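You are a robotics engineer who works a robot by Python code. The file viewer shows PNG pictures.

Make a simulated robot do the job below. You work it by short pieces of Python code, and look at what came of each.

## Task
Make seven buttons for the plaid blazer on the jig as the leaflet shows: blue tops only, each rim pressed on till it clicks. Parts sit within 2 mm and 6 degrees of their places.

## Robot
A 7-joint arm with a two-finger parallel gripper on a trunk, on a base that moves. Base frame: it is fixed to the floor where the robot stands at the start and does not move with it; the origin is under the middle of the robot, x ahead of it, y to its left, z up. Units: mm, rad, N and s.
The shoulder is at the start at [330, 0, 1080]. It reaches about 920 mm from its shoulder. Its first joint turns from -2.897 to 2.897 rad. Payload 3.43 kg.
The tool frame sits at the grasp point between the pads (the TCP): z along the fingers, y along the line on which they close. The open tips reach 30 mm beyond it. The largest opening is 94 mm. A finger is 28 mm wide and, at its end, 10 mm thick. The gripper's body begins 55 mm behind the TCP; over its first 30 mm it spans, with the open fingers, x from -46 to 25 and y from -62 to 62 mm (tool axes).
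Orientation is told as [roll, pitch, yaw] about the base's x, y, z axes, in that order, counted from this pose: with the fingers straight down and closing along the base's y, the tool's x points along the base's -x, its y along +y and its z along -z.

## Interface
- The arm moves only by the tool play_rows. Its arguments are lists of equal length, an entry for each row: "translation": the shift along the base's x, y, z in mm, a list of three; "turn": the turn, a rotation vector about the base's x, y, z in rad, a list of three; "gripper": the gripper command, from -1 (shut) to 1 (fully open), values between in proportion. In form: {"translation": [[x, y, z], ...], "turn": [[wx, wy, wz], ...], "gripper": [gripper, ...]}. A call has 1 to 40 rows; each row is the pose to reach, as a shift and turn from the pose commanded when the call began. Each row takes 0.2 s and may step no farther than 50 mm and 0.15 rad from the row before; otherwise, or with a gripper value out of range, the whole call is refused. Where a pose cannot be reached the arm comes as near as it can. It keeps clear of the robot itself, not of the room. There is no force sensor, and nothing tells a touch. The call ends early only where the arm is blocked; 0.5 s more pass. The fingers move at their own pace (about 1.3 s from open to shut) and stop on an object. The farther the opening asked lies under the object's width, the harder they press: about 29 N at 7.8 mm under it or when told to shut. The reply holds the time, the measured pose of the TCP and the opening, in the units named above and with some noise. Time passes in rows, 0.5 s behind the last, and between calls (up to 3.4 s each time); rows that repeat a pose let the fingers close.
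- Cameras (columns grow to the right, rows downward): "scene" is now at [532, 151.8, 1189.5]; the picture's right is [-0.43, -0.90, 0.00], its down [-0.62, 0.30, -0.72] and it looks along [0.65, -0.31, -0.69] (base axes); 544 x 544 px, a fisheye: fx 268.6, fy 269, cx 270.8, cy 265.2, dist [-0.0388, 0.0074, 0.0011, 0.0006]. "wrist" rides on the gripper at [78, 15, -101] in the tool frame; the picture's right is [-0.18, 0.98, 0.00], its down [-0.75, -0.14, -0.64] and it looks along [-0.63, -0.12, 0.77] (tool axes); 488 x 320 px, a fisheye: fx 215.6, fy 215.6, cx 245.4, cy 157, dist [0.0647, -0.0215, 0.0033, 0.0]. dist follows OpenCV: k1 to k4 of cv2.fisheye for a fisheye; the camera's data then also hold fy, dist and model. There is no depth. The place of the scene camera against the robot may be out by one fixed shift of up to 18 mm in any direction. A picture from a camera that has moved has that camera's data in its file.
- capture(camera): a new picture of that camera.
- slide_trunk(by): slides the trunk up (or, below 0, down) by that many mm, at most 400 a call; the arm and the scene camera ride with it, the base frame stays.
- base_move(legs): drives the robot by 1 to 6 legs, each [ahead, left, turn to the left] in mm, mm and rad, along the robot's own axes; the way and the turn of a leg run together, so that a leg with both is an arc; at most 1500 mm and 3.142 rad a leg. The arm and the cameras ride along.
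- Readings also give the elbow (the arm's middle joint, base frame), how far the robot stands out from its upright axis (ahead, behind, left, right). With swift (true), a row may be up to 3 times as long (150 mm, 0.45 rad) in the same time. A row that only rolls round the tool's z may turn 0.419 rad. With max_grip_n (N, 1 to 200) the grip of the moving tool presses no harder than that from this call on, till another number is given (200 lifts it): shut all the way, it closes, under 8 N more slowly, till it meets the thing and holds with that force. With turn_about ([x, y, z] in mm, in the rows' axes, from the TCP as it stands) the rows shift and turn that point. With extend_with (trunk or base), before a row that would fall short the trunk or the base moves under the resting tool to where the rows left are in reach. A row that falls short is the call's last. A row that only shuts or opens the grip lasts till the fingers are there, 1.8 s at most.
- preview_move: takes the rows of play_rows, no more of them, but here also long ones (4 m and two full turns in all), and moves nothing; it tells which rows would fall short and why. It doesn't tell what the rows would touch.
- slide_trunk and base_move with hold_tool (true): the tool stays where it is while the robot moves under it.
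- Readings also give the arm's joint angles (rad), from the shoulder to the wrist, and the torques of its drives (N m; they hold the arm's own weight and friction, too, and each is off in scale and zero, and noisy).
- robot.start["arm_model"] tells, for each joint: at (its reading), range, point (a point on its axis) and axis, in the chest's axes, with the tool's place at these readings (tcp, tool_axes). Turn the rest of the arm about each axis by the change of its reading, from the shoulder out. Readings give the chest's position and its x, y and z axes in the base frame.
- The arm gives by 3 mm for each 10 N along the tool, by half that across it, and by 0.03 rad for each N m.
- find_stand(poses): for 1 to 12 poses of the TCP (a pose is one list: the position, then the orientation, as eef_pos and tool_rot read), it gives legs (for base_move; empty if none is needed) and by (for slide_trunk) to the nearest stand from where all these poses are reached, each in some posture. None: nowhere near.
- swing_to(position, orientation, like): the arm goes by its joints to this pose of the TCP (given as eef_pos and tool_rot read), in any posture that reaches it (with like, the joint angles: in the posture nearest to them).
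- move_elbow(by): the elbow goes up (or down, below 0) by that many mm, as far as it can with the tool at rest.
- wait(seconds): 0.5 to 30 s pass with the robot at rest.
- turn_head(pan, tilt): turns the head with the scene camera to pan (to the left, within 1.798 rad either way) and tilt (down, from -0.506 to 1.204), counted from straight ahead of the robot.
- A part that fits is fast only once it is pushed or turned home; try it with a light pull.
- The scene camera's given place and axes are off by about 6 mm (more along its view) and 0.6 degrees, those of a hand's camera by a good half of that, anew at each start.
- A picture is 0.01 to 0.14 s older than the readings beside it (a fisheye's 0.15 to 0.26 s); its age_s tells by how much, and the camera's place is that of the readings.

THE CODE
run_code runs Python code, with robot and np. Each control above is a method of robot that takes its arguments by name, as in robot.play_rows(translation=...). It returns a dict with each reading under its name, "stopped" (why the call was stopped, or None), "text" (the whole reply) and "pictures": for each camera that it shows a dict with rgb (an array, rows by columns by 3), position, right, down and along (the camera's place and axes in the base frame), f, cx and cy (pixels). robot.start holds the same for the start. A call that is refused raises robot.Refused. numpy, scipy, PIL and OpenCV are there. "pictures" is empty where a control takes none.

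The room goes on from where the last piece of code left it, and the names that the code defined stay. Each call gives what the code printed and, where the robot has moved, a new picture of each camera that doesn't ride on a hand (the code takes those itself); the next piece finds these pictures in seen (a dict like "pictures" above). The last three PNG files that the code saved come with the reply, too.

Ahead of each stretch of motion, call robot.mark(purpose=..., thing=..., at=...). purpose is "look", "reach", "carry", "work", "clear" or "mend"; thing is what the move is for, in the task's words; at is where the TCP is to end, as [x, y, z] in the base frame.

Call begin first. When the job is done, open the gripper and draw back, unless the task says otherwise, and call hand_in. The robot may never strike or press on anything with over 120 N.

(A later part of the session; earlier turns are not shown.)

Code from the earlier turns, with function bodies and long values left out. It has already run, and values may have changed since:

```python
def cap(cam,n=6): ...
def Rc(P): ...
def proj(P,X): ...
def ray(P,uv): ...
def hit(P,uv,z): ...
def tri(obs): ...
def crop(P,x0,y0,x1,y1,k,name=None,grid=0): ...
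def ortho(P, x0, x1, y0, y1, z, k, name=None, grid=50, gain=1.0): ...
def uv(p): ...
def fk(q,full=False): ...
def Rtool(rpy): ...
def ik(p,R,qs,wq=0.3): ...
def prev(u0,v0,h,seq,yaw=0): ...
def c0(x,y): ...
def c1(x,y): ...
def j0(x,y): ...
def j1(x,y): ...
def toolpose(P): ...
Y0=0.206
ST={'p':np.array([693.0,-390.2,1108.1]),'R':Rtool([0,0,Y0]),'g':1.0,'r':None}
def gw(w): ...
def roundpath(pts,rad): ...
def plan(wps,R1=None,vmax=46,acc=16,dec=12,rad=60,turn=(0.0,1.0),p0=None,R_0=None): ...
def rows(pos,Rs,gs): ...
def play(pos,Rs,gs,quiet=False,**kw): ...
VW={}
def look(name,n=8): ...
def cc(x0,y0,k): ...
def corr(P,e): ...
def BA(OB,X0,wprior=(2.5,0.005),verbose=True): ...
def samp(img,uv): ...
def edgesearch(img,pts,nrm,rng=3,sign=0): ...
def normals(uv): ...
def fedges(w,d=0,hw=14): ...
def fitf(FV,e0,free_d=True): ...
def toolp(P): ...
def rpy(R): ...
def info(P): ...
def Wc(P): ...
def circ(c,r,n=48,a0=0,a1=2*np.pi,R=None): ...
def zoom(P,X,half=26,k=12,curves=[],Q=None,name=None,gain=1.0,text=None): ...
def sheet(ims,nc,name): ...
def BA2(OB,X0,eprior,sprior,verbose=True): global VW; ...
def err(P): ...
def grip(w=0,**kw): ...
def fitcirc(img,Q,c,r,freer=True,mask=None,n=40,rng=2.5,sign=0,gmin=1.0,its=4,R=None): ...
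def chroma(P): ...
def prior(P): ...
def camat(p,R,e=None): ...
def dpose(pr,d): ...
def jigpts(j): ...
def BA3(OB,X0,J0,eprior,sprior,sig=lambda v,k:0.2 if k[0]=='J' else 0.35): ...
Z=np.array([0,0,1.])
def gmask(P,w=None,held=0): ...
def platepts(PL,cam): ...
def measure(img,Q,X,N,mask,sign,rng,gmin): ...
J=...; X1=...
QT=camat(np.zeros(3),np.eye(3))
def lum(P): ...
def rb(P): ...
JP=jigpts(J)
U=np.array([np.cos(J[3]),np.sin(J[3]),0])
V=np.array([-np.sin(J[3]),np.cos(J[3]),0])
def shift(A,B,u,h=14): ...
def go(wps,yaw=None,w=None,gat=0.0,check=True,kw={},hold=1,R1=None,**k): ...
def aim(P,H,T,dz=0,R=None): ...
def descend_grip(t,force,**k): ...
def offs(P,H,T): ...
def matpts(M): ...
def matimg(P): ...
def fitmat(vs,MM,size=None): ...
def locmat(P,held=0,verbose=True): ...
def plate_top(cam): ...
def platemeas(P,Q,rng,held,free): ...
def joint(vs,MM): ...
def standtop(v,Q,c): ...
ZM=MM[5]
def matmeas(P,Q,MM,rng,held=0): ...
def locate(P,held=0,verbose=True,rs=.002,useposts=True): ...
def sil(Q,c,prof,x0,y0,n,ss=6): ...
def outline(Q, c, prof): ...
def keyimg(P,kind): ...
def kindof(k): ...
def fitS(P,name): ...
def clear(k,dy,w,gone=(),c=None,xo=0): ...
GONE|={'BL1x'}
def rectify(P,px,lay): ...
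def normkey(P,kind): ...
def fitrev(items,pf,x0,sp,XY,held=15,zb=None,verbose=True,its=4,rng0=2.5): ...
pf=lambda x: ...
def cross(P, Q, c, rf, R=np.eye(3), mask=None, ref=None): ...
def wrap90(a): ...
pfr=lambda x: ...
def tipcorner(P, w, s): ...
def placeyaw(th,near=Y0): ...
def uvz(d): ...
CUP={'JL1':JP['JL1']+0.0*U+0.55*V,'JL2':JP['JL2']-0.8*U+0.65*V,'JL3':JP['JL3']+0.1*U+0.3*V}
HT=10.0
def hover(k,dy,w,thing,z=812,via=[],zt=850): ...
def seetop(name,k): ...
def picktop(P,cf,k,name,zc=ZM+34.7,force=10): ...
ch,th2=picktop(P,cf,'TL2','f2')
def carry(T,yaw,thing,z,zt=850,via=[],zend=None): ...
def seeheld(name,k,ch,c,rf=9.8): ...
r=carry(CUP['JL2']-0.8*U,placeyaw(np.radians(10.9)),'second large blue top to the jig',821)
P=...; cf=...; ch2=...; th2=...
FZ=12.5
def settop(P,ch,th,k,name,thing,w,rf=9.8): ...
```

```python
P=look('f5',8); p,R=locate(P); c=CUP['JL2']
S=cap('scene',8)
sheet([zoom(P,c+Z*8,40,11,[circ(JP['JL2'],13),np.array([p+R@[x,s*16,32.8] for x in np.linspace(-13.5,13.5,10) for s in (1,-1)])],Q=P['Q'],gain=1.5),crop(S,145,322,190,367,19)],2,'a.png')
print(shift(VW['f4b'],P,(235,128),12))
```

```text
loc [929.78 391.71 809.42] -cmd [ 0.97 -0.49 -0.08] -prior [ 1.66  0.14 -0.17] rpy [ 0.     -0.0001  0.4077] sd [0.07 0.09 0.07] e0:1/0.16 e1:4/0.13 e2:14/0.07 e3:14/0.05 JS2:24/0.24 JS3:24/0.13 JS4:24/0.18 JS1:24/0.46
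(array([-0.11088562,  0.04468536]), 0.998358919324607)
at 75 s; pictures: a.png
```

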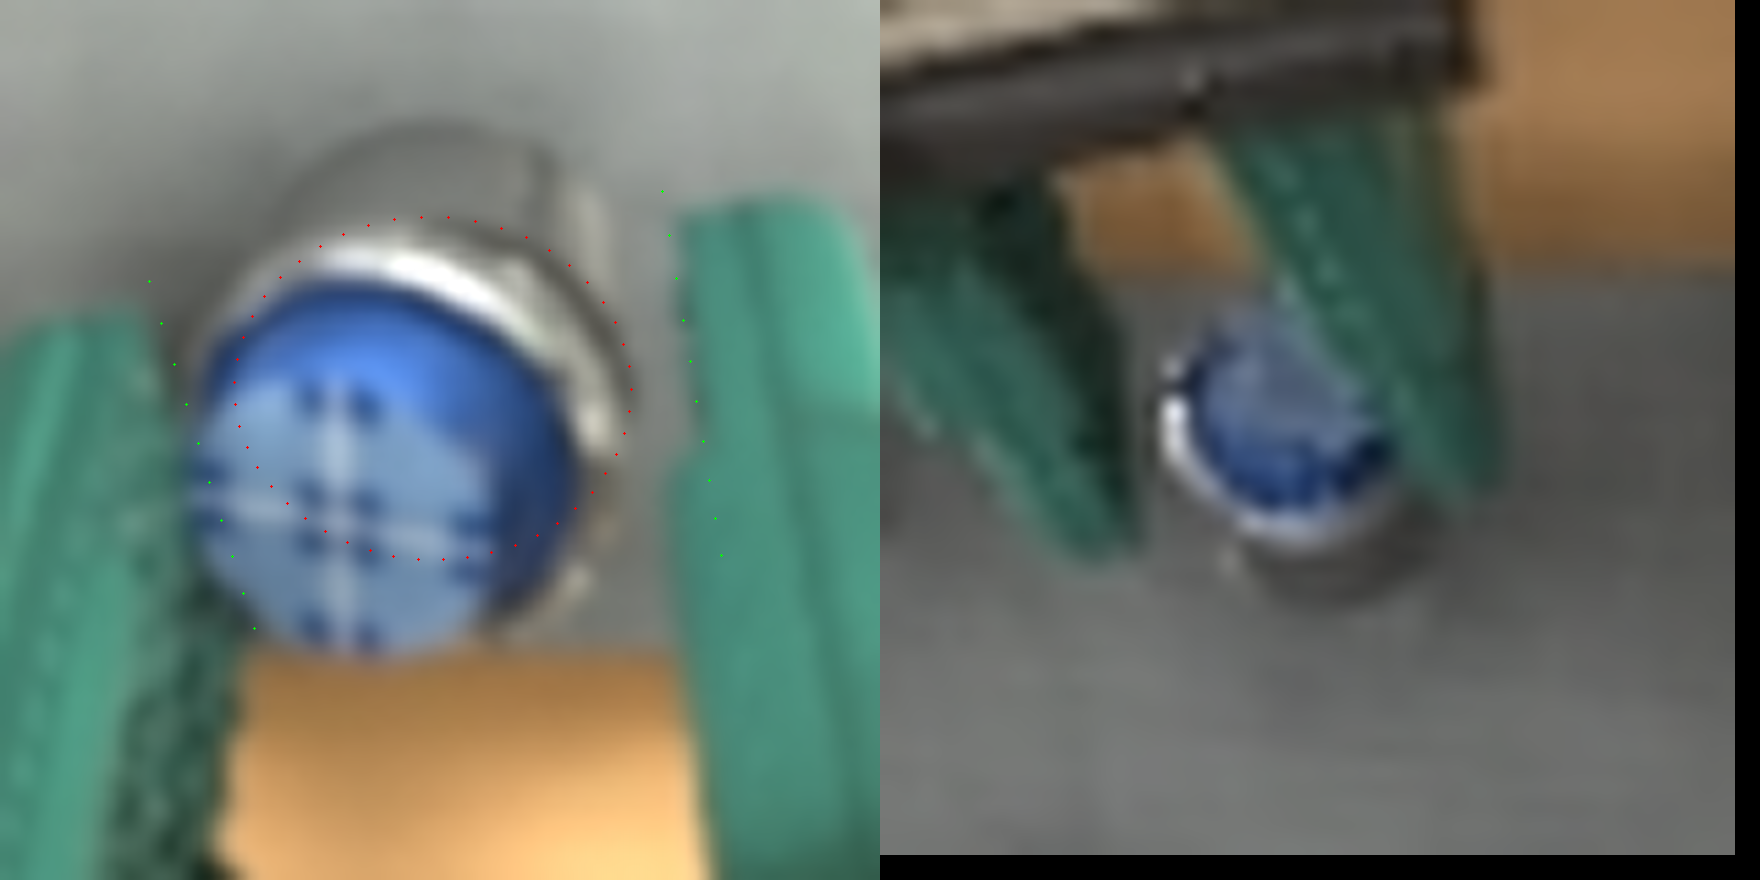

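```python
robot.mark(purpose='mend',thing='tipped middle back with its top',at=(ST['p']+2.3*V+5*Z).round().tolist())
p0=ST['p'].copy(); vv=np.array([-np.sin(0.408),np.cos(0.408),0])
pos=np.array([p0+a*vv+b*Z for a,b in [(.6,.3),(1.3,.6),(2,1),(2.3,1.8),(2.3,3),(2.3,4.5),(2.3,5),(2.3,5)]])
r=play(pos,[ST['R']]*len(pos),[ST['g']]*len(pos))
P=look('f6',6); p,R=locate(P); c=CUP['JL2']
cf,th,amp=cross(P,P['Q'],c+Z*FZ,9.8); print('face',uvz(cf-c),'angle',np.degrees(wrap90(th-J[3])).round(1),amp.round(3))
sheet([zoom(P,c+Z*8,32,12,[circ(c+Z*4.75,12.6),circ(c+Z*FZ,9.8)],Q=P['Q'],gain=1.3),zoom(P,c+Z*8,32,12,Q=P['Q'],gain=1.3)],2,'a.png')
```

```text
t 77.1 n 8 cmd [927.9 394.3 814.5] err [ 1.1  0.3 -0.8] rot [0.0, 0.001, 0.408] w 31.9 elb [874.3, 61.2, 1080.1] q [-0.06  1.45 -1.73  1.44  1.47 -1.4   1.31] ch 1131.7
loc [928.97 394.22 813.54] -cmd [ 1.08 -0.1  -0.95] -prior [-0.33 -0.3  -0.7 ] rpy [ 0.0012 -0.0001  0.4077] sd [0.08 0.1  0.07] e0:1/0.09 e1:4/0.19 e2:14/0.04 e3:14/0.04 JS2:24/0.26 JS3:24/0.18 JS4:24/0.15 JS1:24/0.32
face [ 0.52 -1.29 12.5 ] angle -2.4 0.052
at 77 s; pictures: scene, a.png
```

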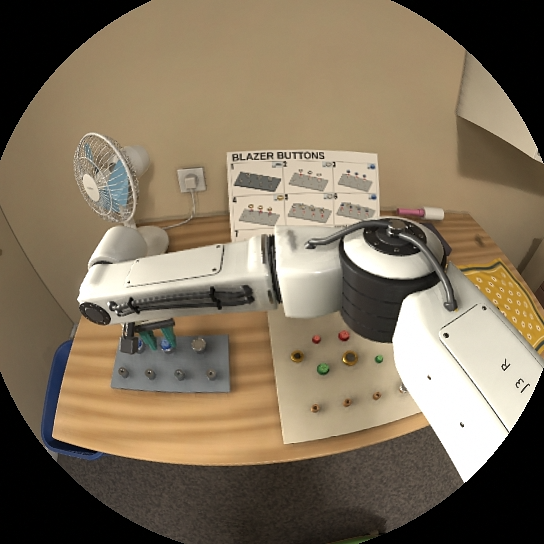

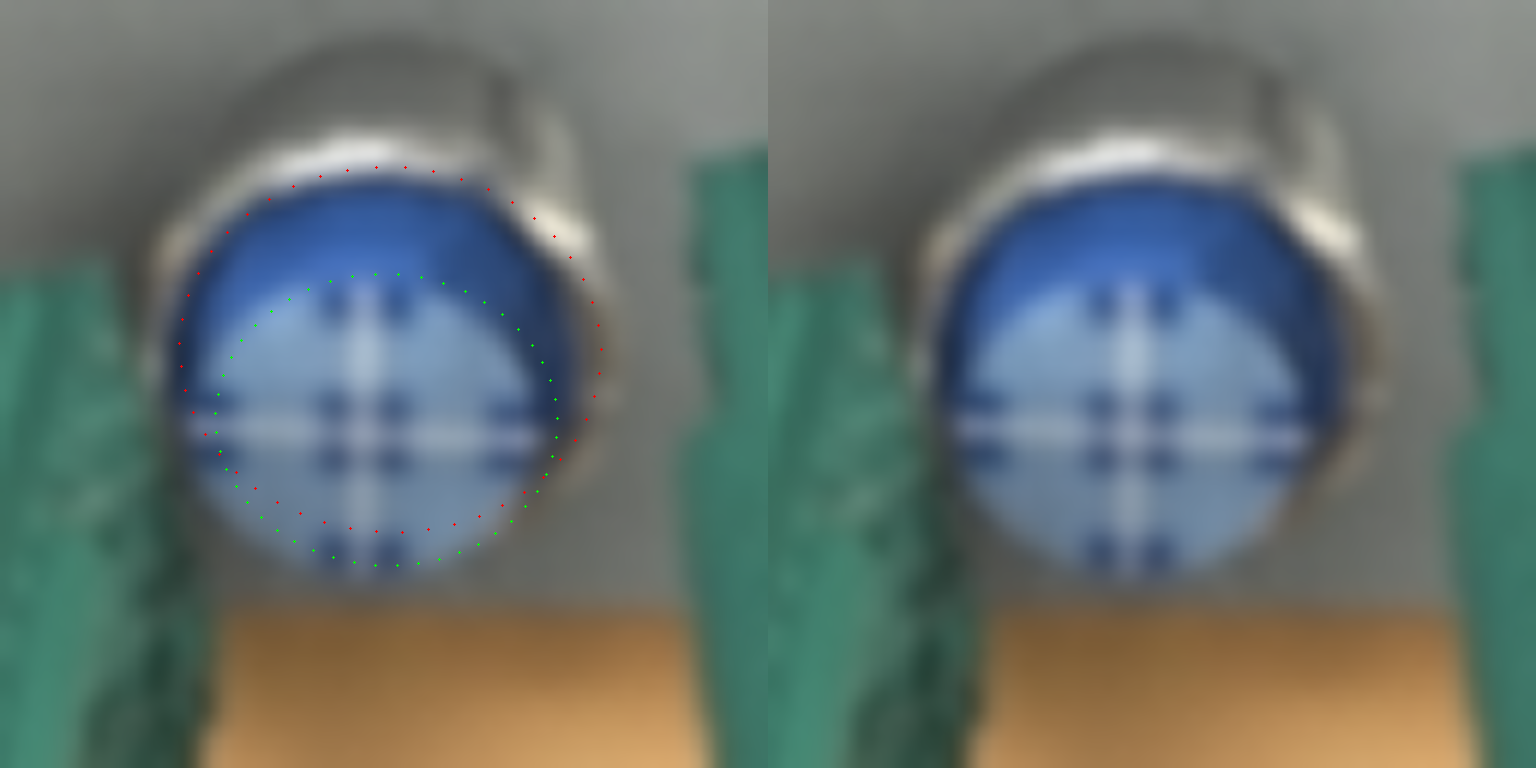

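```python
TIP=32.8
r=hover('TL3',0,30,'third large blue top',z=814)
if r: P,cf,th=seetop('g1','TL3'); locmat(P); P['pose']=prior(P)
```

```text
t 82.1 n 23 cmd [ 965.7 -313.8  814. ] err [ 0.4 -0.5 -0.4] rot [0.005, 0.0, 0.207] w 30.2 elb [657.5, -420.3, 1126.7] q [ 1.53  1.59 -1.91  1.96  1.46 -1.25  0.44] ch 1129.6
pose-cmd [ 0.37 -0.61 -0.46] face [ 966.99 -311.76  764.3 ] from map [1.3 2.  0. ] angle -5.9 0.042
locmat [ 966.01 -315.87  813.06] -cmd [ 0.29 -2.1  -0.94] -prior [-0.08 -1.49 -0.48] rpy [0.0022 0.0024 0.209 ] sd [0.75 0.27 0.58] [0, 11, 0, 13] 4.5
at 82 s; pictures: scene, a.png, b.png
```

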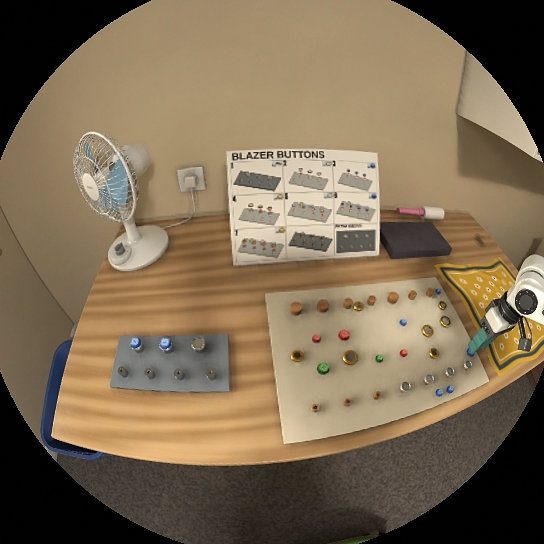

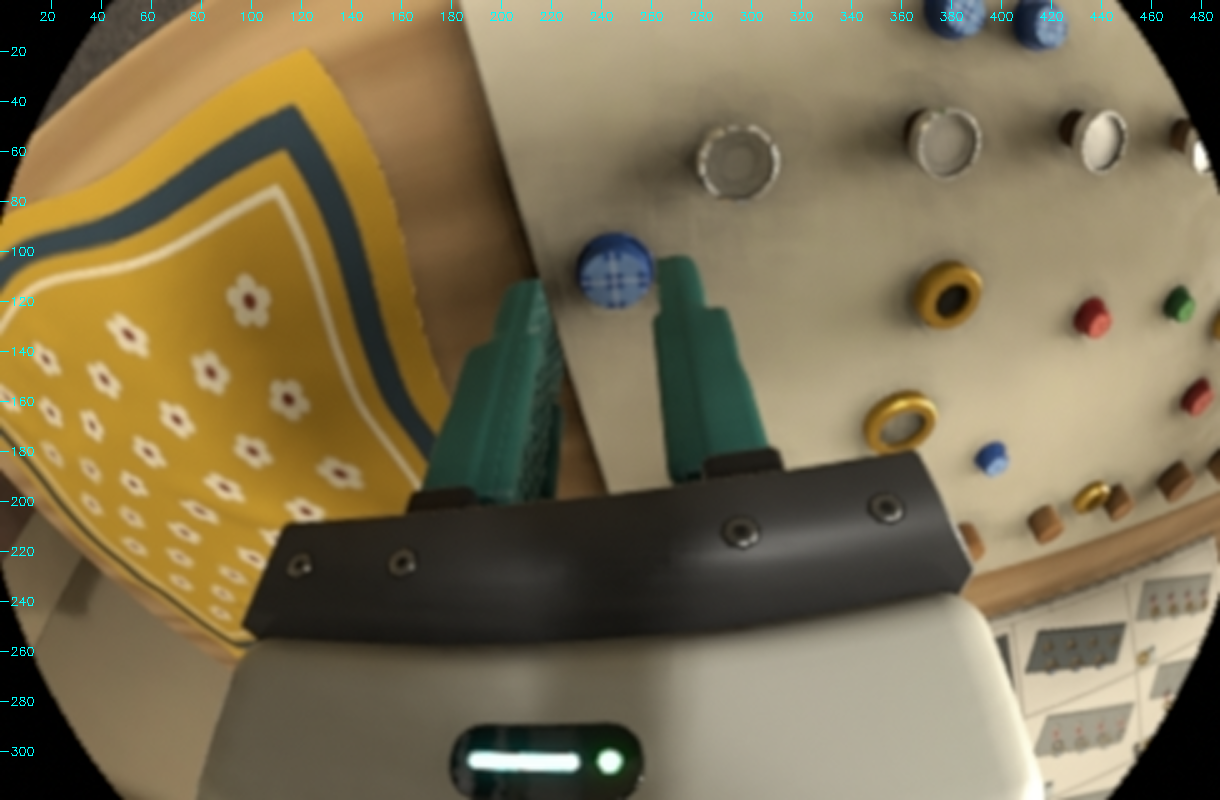

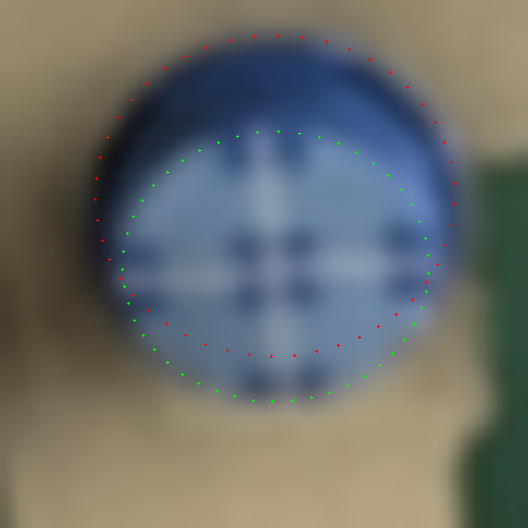

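```python
ch,th2=picktop(P,cf,'TL3','g2',zc=ZM+37.8)
```

```text
t 84.7 n 6 cmd [ 966.6 -310.8  792.1] err [0.1 0.2 0. ] rot [0.005, 0.0, 0.209] w 20.1 elb [661.0, -417.0, 1112.3] q [ 1.51  1.56 -1.95  1.94  1.42 -1.22  0.45] ch 1132.0
pose-cmd [-0.03 -0.18 -0.42] face in tool [ 0.19 -0.33 27.35] 4.1 0.014
at 85 s; pictures: scene, b.png
```

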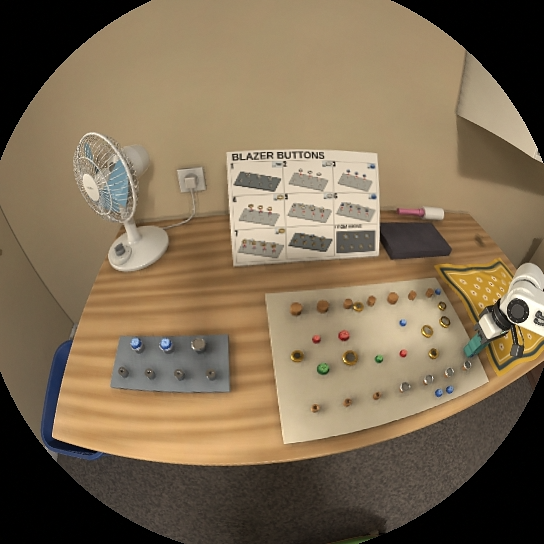

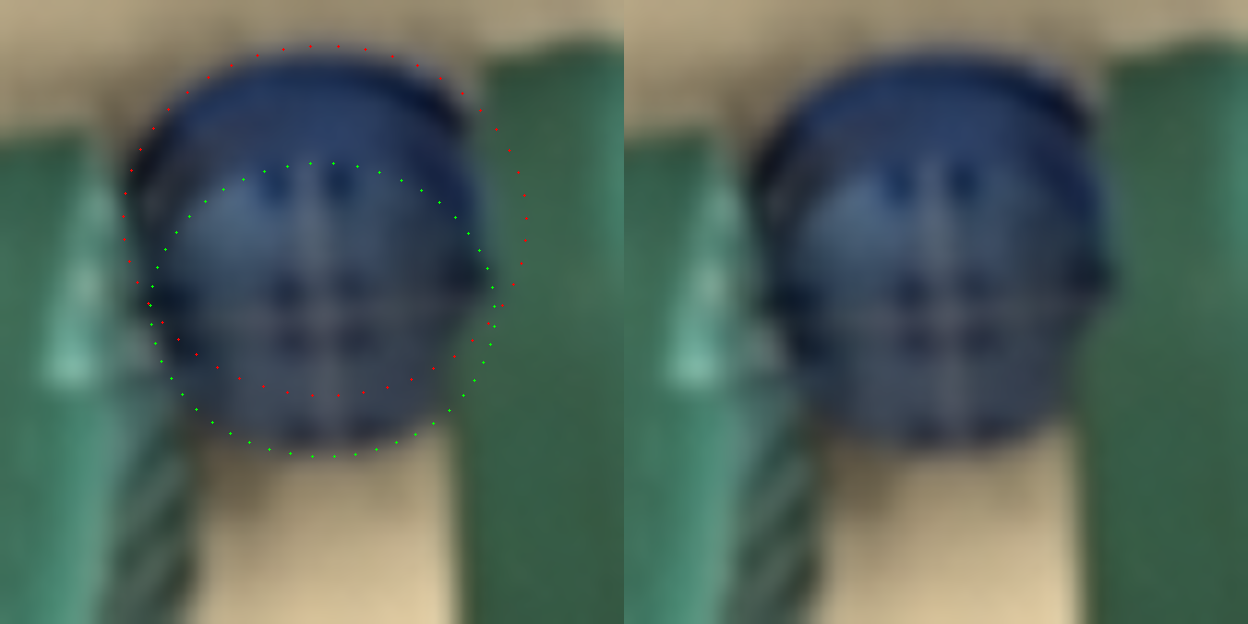

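```python
r=carry(CUP['JL3']-0.8*U+0.4*V,placeyaw(np.radians(5.3)),'third large blue top to the jig',823.5,zt=852,zend=812)
if r:
    P,ch2,th2,im=seeheld('g3','JL3',ch,CUP['JL3']); ims=[im]
    for k in ['JL2','JL1']:
        c=CUP[k]; cf,th,amp=cross(P,P['Q'],c+Z*FZ,9.8); print(k,'face',uvz(cf-c),'angle',np.degrees(wrap90(th-J[3])),amp)
        ims.append(zoom(P,c+Z*8,24,12,[circ(np.r_[cf[:2],c[2]+4.75],12.6),circ(cf,10)],Q=P['Q'],gain=1.3))
    sheet(ims,3,'b.png')
```

```text
t 89.4 n 23 cmd [944.9 323.  823.5] err [0.3 0.  0.1] rot [0.005, 0.002, 0.307] w 20.1 elb [897.9, -13.8, 1090.8] q [ 0.15  1.48 -1.75  1.66  1.46 -1.39  1.42] ch 1129.8
loc [945.79 322.75 823.28] -cmd [ 0.93 -0.24 -0.22] -prior [ 0.76 -0.33  0.14] rpy [0.0068 0.0017 0.3083] sd [0.1  0.11 0.13] e1:6/0.12 e2:13/0.07 e3:13/0.04 JS2:24/0.32 JS3:24/0.24 JS4:24/0.25
face in tool [-0.01 -0.22 27.35] 4.2 0.019 angle to jig 1.0
offset u,v,z [ 0.01 -0.01 13.59]
JL2 face [ 0.48 -1.44 12.5 ] angle -2.2586702069591333 0.07596725022510994
JL1 face [ 0.52 -0.53 12.5 ] angle -1.6444626208678068 0.0654879221469601
at 89 s; pictures: scene, b.png
```

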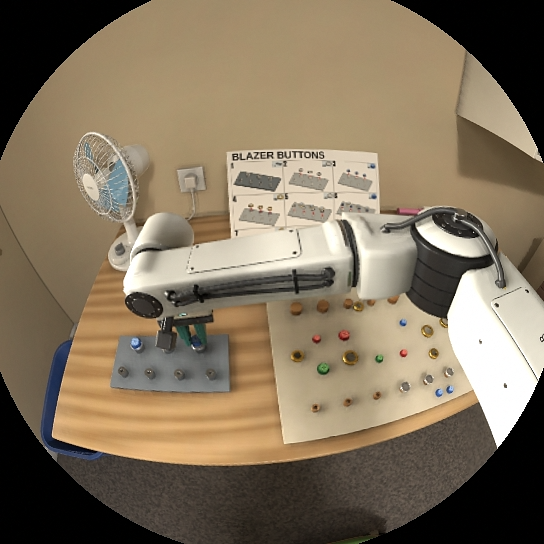

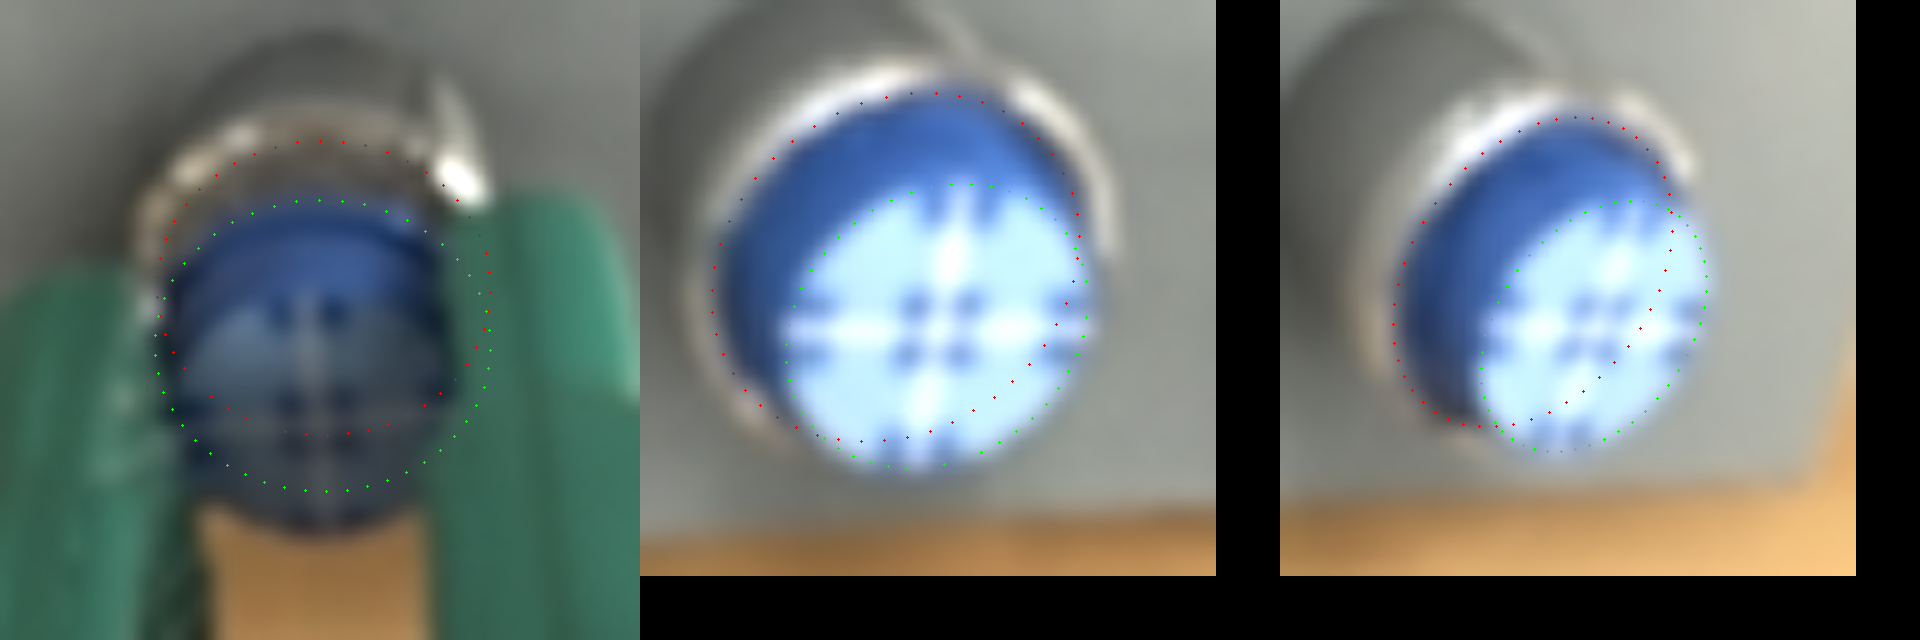

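```python
settop(P,ch2,np.radians(4.8),'JL3','g4','third large blue top',30); GONE.add('TL3')
```

```text
t 90.7 n 6 cmd [944.7 323.  812.1] err [-0.1  0.1 -0.2] rot [0.005, 0.0, 0.307] w 20.1 elb [895.6, -13.3, 1082.9] q [ 0.15  1.46 -1.76  1.64  1.44 -1.38  1.42] ch 1129.8
loc [945.73 322.42 811.64] -cmd [ 1.08 -0.54 -0.47] -prior [ 0.71 -0.54 -0.64] rpy [0.0077 0.0002 0.3079] sd [0.09 0.1  0.13] e1:5/0.05 e2:13/0.08 e3:12/0.05 JS2:24/0.23 JS3:24/0.24 JS4:24/0.21
slip [-0.15  0.02  0.  ]
offset u,v,z [ 0.08 -0.25  1.95]
t 91.5 n 1 cmd [944.7 323.  812.1] err [ 0.1  0.4 -0.6] rot [-0.004, 0.004, 0.308] w 30.1 elb [894.1, -10.1, 1084.8] q [ 0.14  1.46 -1.77  1.64  1.45 -1.39  1.42] ch 1129.8
loc [945.96 322.75 811.13] -cmd [ 1.3  -0.21 -0.98] -prior [ 0.47 -1.35 -0.29] rpy [-0.0014  0.0032  0.3082] sd [0.09 0.1  0.13] e1:4/0.05 e2:12/0.07 e3:11/0.03 JS2:24/0.31 JS3:24/0.20 JS4:24/0.14
released: face [-0.95 -0.21 12.5 ] angle -2.4 0.034
at 92 s; pictures: scene, c.png
```

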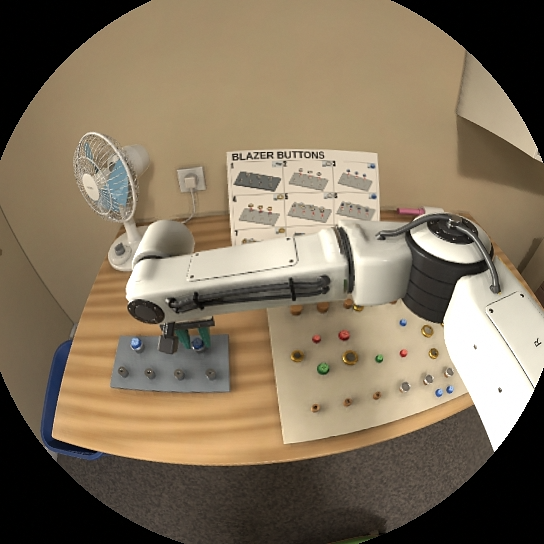

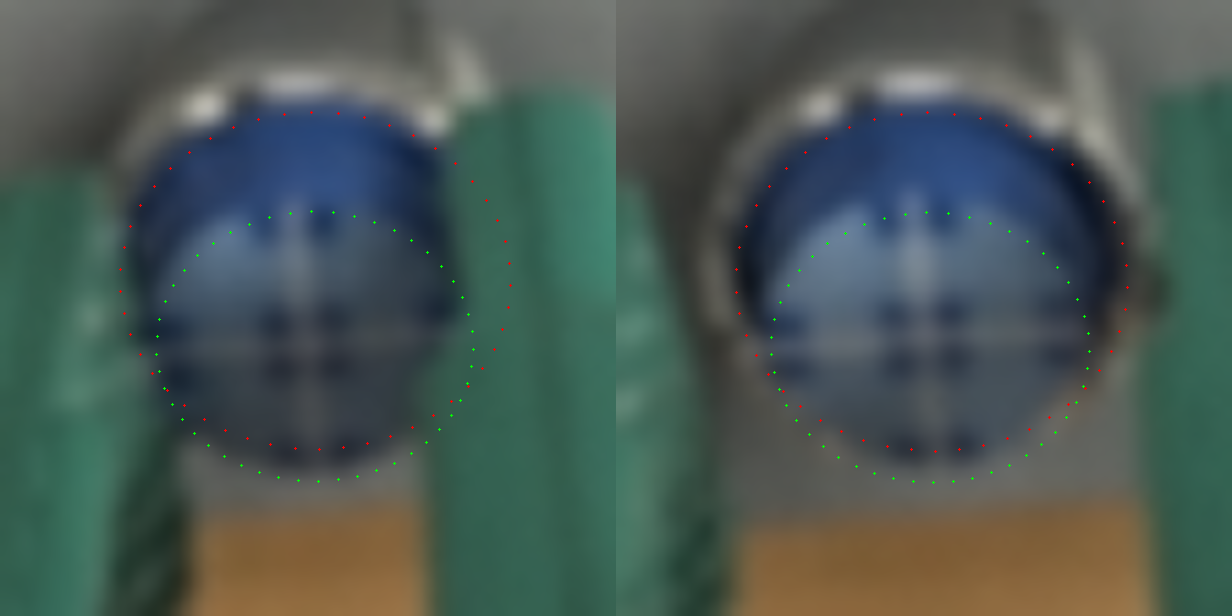

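```python
FACE={'JL1':CUP['JL1']+0.45*U-0.5*V,'JL2':CUP['JL2']+0.5*U-1.35*V,'JL3':CUP['JL3']-0.95*U-0.2*V}
r=hover('RL1',0,44,'first large rim',z=812)
P=look('h1',6); locmat(P); print(prior(P)[0]-ST['p'])
crop(P,0,0,488,320,2.5,'a.png',20)
c=np.r_[X1['RL1'][:2],ZM]
sheet([zoom(P,c+4*Z,28,13,[circ(c,16),circ(c+Z*8,14),circ(c+Z*8,10.7)],Q=P['Q'],gain=1.3),zoom(P,c+4*Z,28,13,Q=P['Q'],gain=1.3)],2,'b.png')
```

```text
t 94.6 n 15 cmd [957.3  13.9 812. ] err [ 0.7  0.2 -0.1] rot [0.003, 0.005, 0.206] w 44.0 elb [829.4, -295.9, 1101.4] q [ 0.94  1.53 -1.89  2.18  1.36 -1.34  1.27] ch 1127.3
locmat [957.64  13.65 811.78] -cmd [ 0.38 -0.27 -0.22] -prior [ 0.15 -0.66 -0.05] rpy [0.0015 0.0051 0.2073] sd [0.79 0.54 0.3 ] [0, 0, 24, 14] 1.9
[ 0.23476057  0.39155229 -0.17468842]
at 95 s; pictures: scene, a.png, b.png
```

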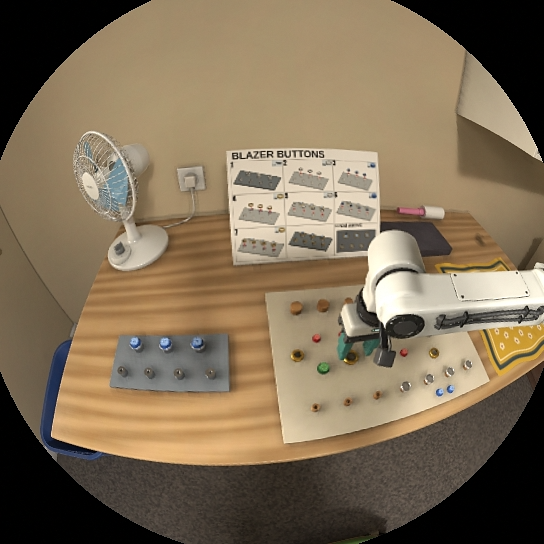

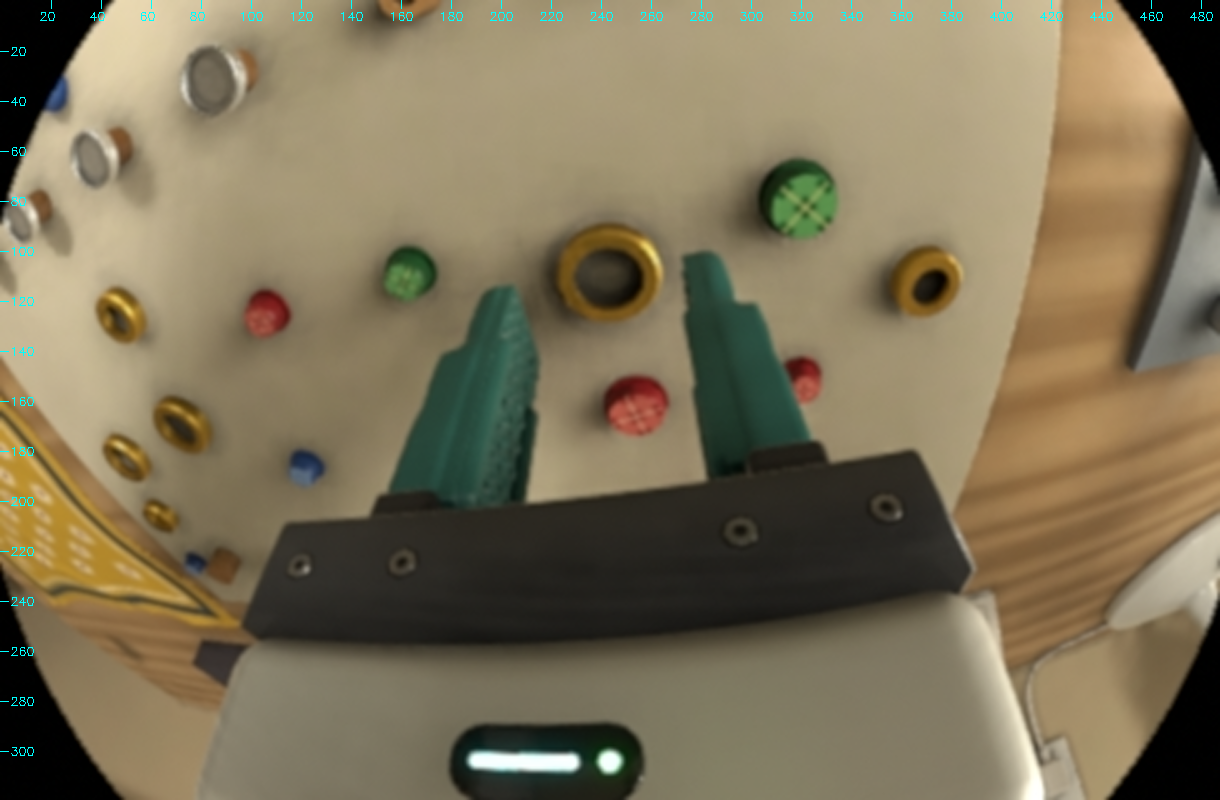

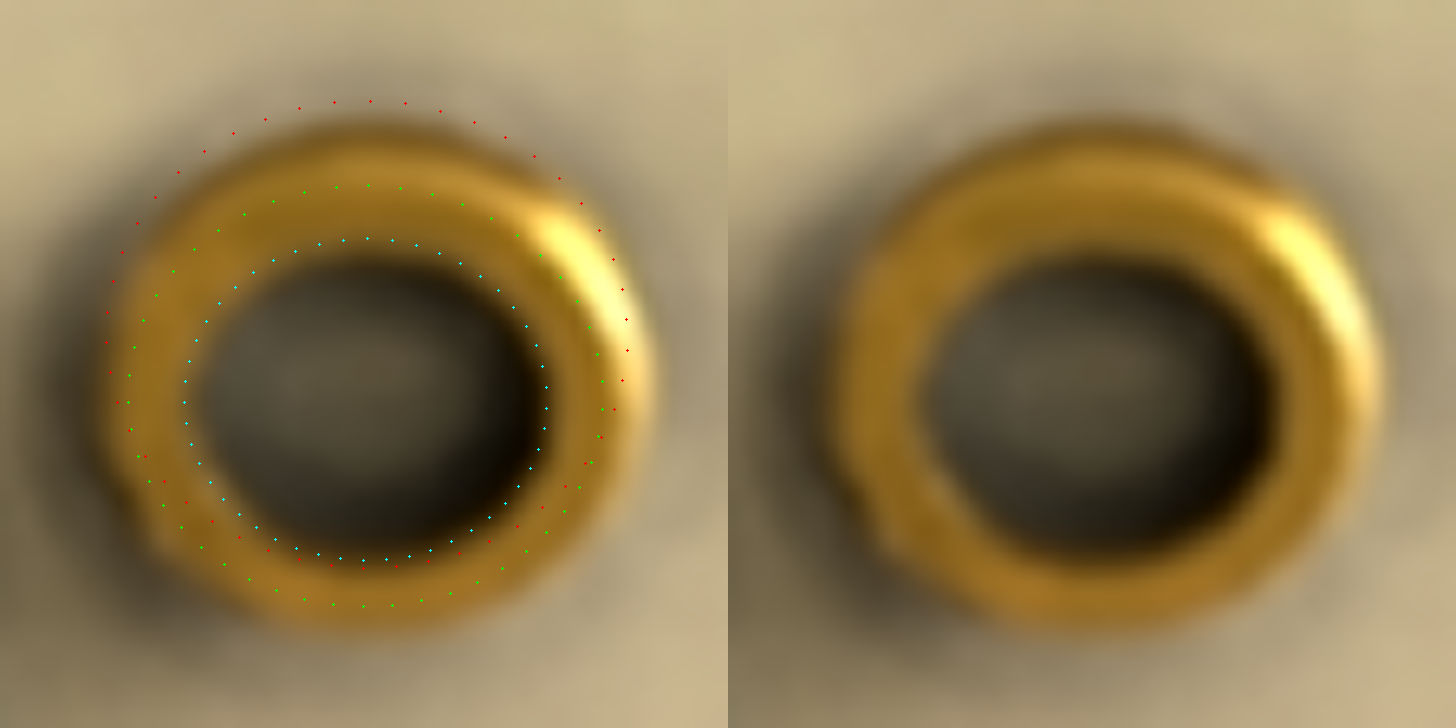

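```python
for v in ['e2','e3','g1']: VW[v]['pose']=prior(VW[v]); VW[v]['Q']=camat(*VW[v]['pose'])
XY={}; items=[]
for v,k in [('h1','RL1'),('h1','RL2'),('g1','RL2'),('e1','RL3'),('h1','RL3')]:
    XY[k+v]=X1[k]+([0.7,0.5,0] if v=='h1' else [0.5,1.5,0] if v=='g1' else [0,-1.5,0]); items.append((v,k+v))
xrl,XR,im1=fitrev(items,pfr,np.array([16.2,6,14.8,8]),np.array([2,1.0,1.0,3]),XY,held=0)
XY={}; items=[]
for v,k in [('h1','RS1'),('h1','RS3'),('g1','RS3'),('e2','RS4'),('e3','RS4')]:
    XY[k+v]=X1[k]+([0.7,0.5,0] if v=='h1' else [0.5,2,0]); items.append((v,k+v))
xrs,XR2,im2=fitrev(items,pfr,np.array([12.6,6,11.2,8]),np.array([2,1.0,1.0,3]),XY,held=0)
sheet(im1+im2,5,'a.png')
for v,c in [('h1',XR['RL1h1']),('e1',XR['RL3e1']),('e3',XR2['RS4e3']),('h1',XR2['RS1h1'])]:
    P=VW[v]; c2,rr,m,e=fitcirc(P['rgbf'][...,0],P['Q'],c+Z*8,10.5 if v=='e1' or c is XR['RL1h1'] else 7,sign=1,rng=2.5,gmin=5); print(v,(c2-c).round(2),round(rr,2),round(e,2))
```

```text
[15.71  5.98 14.14  8.18] [0.09 0.36 0.39 0.28] rms 0.2 {'RL1h1': [958.4, 14.1], 'RL2g1': [1032.5, -188.8], 'RL2h1': [1030.6, -190.6], 'RL3e1': [1057.5, -257.1], 'RL3h1': [1058.9, -255.3]}
[12.33  6.6  11.82  7.61] [0.07 0.31 0.19 0.24] rms 0.16 {'RS1h1': [955.1, 123.4], 'RS3g1': [969.4, -191.7], 'RS3h1': [967.9, -193.0], 'RS4e2': [1110.4, -261.3], 'RS4e3': [1111.4, -260.6]}
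h1 [-0.51  0.2   8.  ] 10.6 0.1
e1 [0.19 1.81 8.  ] 10.58 0.15
e3 [-0.01  0.33  8.  ] 7.14 0.1
h1 [-0.39 -0.38  8.  ] 6.79 0.11
at 95 s; pictures: a.png
```

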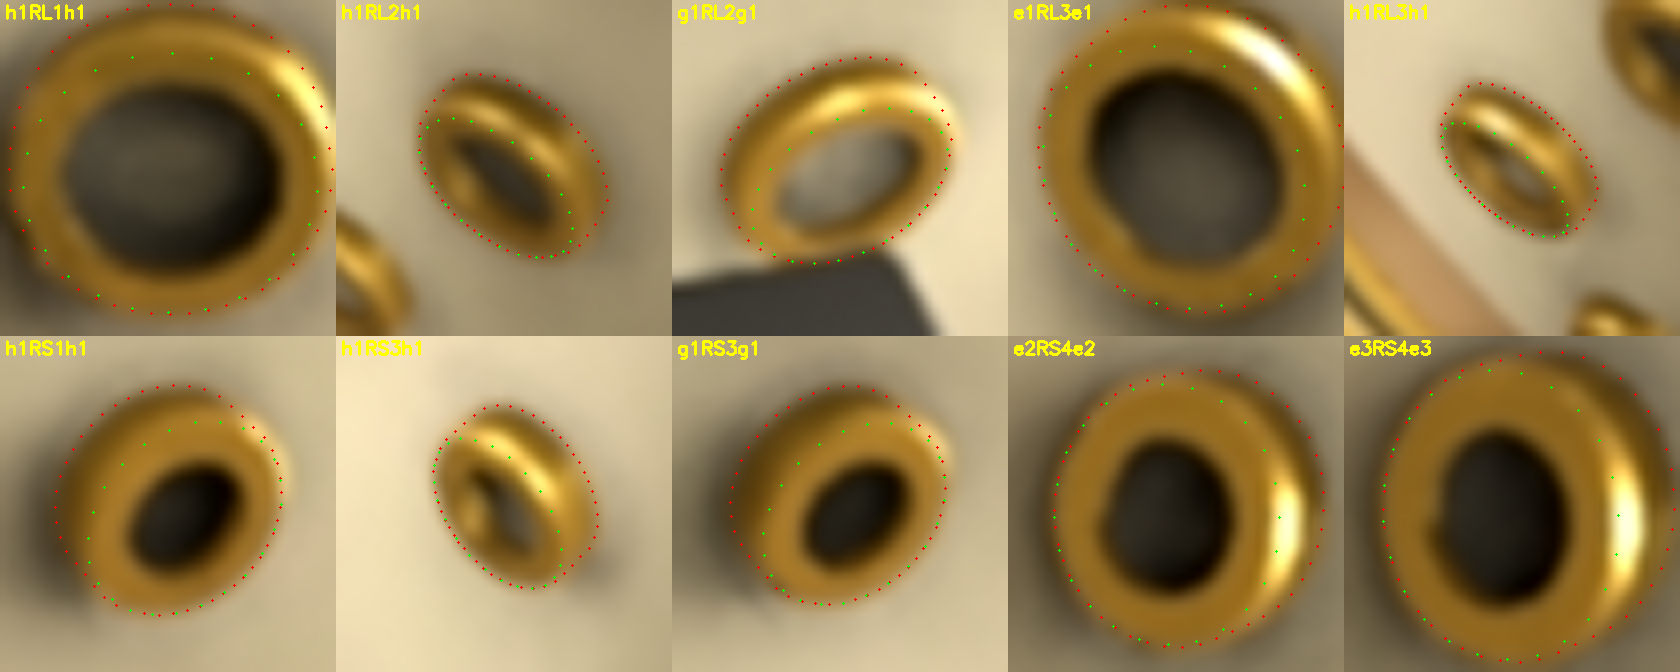

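```python
HR=7.1  # height of the hole's mid-plane above the rim's underside
def rimhole(P,Q,c,rh,mask=None,rng=2.5):
    c2,rr,m,e=fitcirc(P['rgbf'][...,0]-0.5*P['rgbf'][...,2],Q,c,rh,sign=1,rng=rng,gmin=3,mask=mask); return c2,rr,m,e
def pickrim(P,c,rh,ro,name,zc=ZM+35.0):
    t=aim(P,np.array([0,-0.4,34.6]),c); t[2]=zc
    r=descend_grip(t,200,dec=7)
    P=look(name,6); pg,Rg=prior(P); hz=(pg[2]*2+ST['p'][2]-0.5)/3-(ZM+HR)
    ch,rr,m,e=rimhole(P,QT,np.array([0,-0.4,hz]),rh); print('pose-cmd',(pg-ST['p']).round(2),'hole in tool',ch.round(2),round(rr,2),round(e,2))
    sheet([zoom(P,ch,30,12,[circ(ch+Z*HR,ro),circ(ch,rr),m],Q=QT,gain=1.7),zoom(P,ch,30,12,Q=QT,gain=1.7)],2,'b.png'); return ch
P=VW['h1']; c,rr,m,e=rimhole(P,P['Q'],np.r_[958.4,14.2,ZM+HR],10.6); print(c,rr)
ch=pickrim(P,c-Z*HR,10.6,15.9,'h2'); locmat(VW['h2'],held=17)
```

```text
[958.28270655  14.22860264 761.39699174] 10.631006375411092
t 96.6 n 6 cmd [958.   14.9 789.3] err [ 0.6  0.1 -0.2] rot [0.004, -0.003, 0.21] w 31.6 elb [828.7, -293.0, 1086.8] q [ 0.94  1.49 -1.93  2.16  1.3  -1.32  1.27] ch 1127.4
pose-cmd [ 0.28 -0.38 -0.42] hole in tool [-0.83 -0.36 27.45] 10.63 0.13
locmat [958.42  13.88 787.96] -cmd [ 0.42 -1.   -1.34] -prior [ 0.14 -0.62 -0.92] rpy [0.0029 0.0001 0.2083] sd [0.79 0.56 0.3 ] [0, 0, 24, 7] 2.5
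at 97 s; pictures: scene, b.png
```

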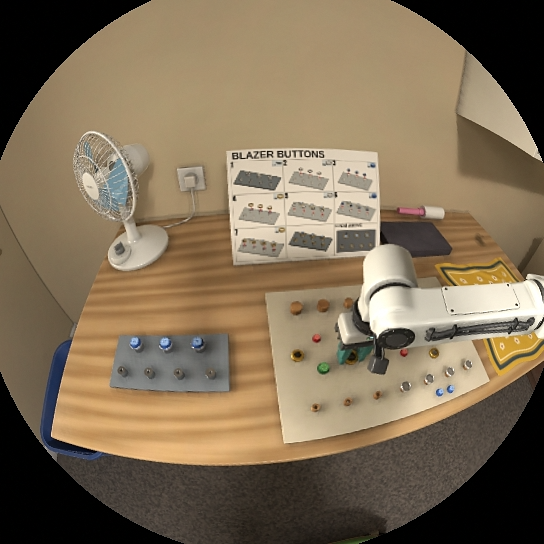

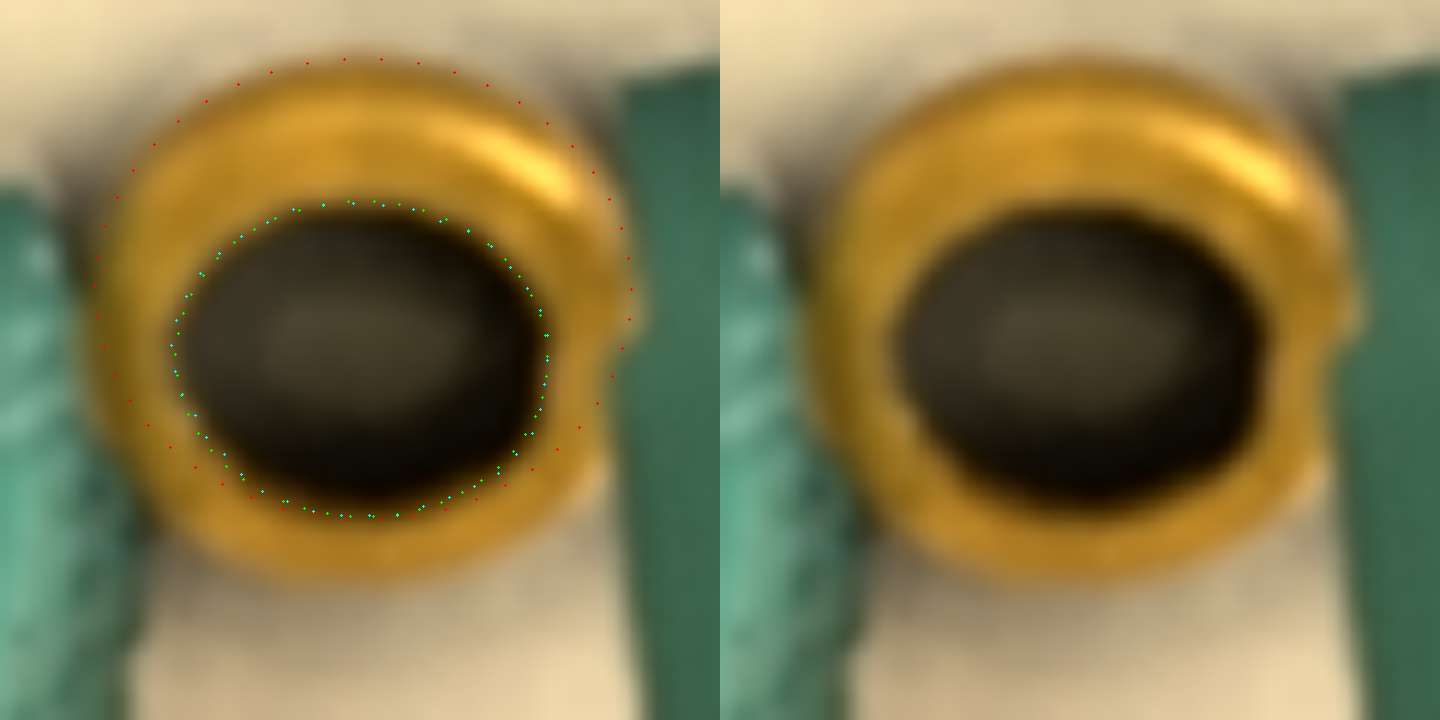

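```python
GONE.add('RL1'); ch=np.array([-0.5,-0.36,26.9])
r=carry(FACE['JL1']-1.3*U+0.5*V,Y0,'first large rim to the jig',823,zend=806)
def seerim(name,k,ch,rh=10.6,ro=15.9,rf=9.8,quiet=False):
    P=look(name,6); p,R=locate(P,held=ro+1); c=FACE[k]
    a=P['rgbf']; img=100*(a[...,0]-a[...,2])/a[20:150].mean()
    c2,rr,m,e=fitcirc(img,QT,ch,rh,sign=1,rng=2,gmin=3); print('hole in tool',c2.round(2),round(rr,2),round(e,2),end=' '); o=offs(P,c2+Z*HR,c)
    im=zoom(P,p+R@ch,31,10,[circ(c+Z*FZ,rf),m],Q=P['Q'],gain=1.3)
    return P,c2,o,im
if r:
    P,c2,o,im=seerim('h3','JL1',ch); ims=[im]
    for k in ['JL2','JL3']:
        c=FACE[k]; cf,th,amp=cross(P,P['Q'],c+Z*FZ,9.8); print(k,'face',uvz(cf-c),'angle',np.degrees(wrap90(th-J[3])),amp)
        ims.append(zoom(P,c+Z*8,24,12,[circ(np.r_[cf[:2],c[2]+4.75],12.6),circ(cf,10)],Q=P['Q'],gain=1.3))
    sheet(ims,3,'b.png')
```

```text
t 100.5 n 19 cmd [914.4 459.8 823. ] err [ 1.8  1.1 -0.8] rot [0.002, -0.003, 0.21] w 31.6 elb [839.7, 128.8, 1080.8] q [-0.26  1.44 -1.68  1.18  1.49 -1.42  1.45] ch 1132.5
loc [914.86 460.34 822.49] -cmd [ 0.42  0.53 -0.51] -prior [-0.72 -0.2   0.08] rpy [ 0.0019 -0.0018  0.2094] sd [0.1  0.09 0.14] e0:13/0.04 e1:5/0.07 e2:11/0.06 e3:11/0.10 JS2:24/0.15 JS3:24/0.16 JS1:23/0.09
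hole in tool [-0.67 -0.23 26.9 ] 10.84 0.14 offset u,v,z [-0.04  0.75 16.15]
JL2 face [-0.05  0.02 12.5 ] angle -1.7754908664553843 0.06628121834651646
JL3 face [ 0.07  0.05 12.5 ] angle -2.3286706515001168 0.03892864244390192
at 101 s; pictures: scene, b.png
```

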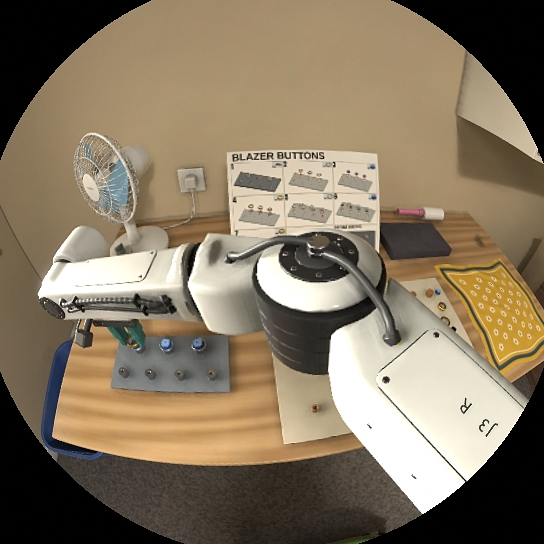

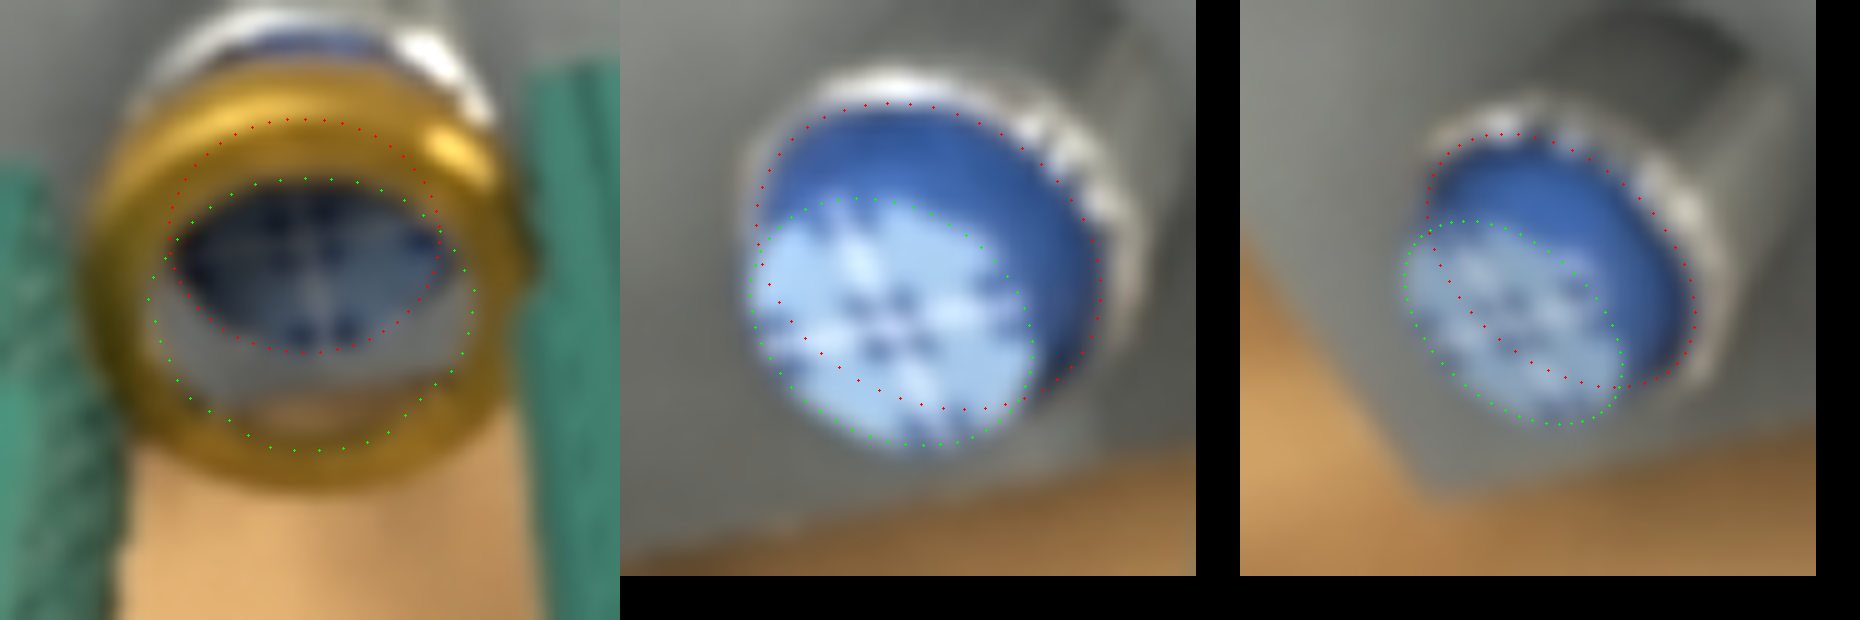

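```python
H=ch+Z*HR; H[1]=-0.3
AX_={k:(CUP[k]+FACE[k])/2 for k in CUP}; AX_['JL2']=FACE['JL2']+0.1*V; AX_['JL3']=FACE['JL3']+0.2*U+0.1*V
t=aim(VW['h3'],H,AX_['JL1']-0.3*U,7.5)
r=go([t],vmax=5,dec=3,acc=8,hold=2)
P,c2,o,im=seerim('h4','JL1',ch); offs(P,H,AX_['JL1'])
cf,th,amp=cross(P,P['Q'],FACE['JL1']+Z*FZ,8.5); print('face',uvz(cf-FACE['JL1']))
p,R=P['pose']; sheet([im,zoom(P,p+R@ch,31,10,Q=P['Q'],gain=1.6)],2,'b.png'); print(r['joint torques'])
```

```text
t 101.6 n 5 cmd [914.2 459.3 814.4] err [0.1 1.3 0.6] rot [0.002, -0.003, 0.21] w 31.6 elb [842.7, 125.5, 1076.8] q [-0.26  1.43 -1.69  1.17  1.48 -1.41  1.45] ch 1132.5
loc [914.95 459.71 813.91] -cmd [ 0.73  0.4  -0.44] -prior [-0.01 -0.71 -1.06] rpy [ 0.0026 -0.0028  0.2091] sd [0.09 0.08 0.13] e0:13/0.05 e1:5/0.07 e2:10/0.03 e3:11/0.05 JS2:24/0.15 JS3:24/0.16 JS1:23/0.13
hole in tool [-0.1  -0.13 26.9 ] 10.48 0.1 offset u,v,z [-0.62  0.25  7.57]
offset u,v,z [ 0.   -0.17  7.57]
face [ 0.02  0.03 12.5 ]
[0.42, 30.3, 13.25, 2.17, -0.78, -0.19, 0.13]
at 102 s; pictures: scene, b.png
```

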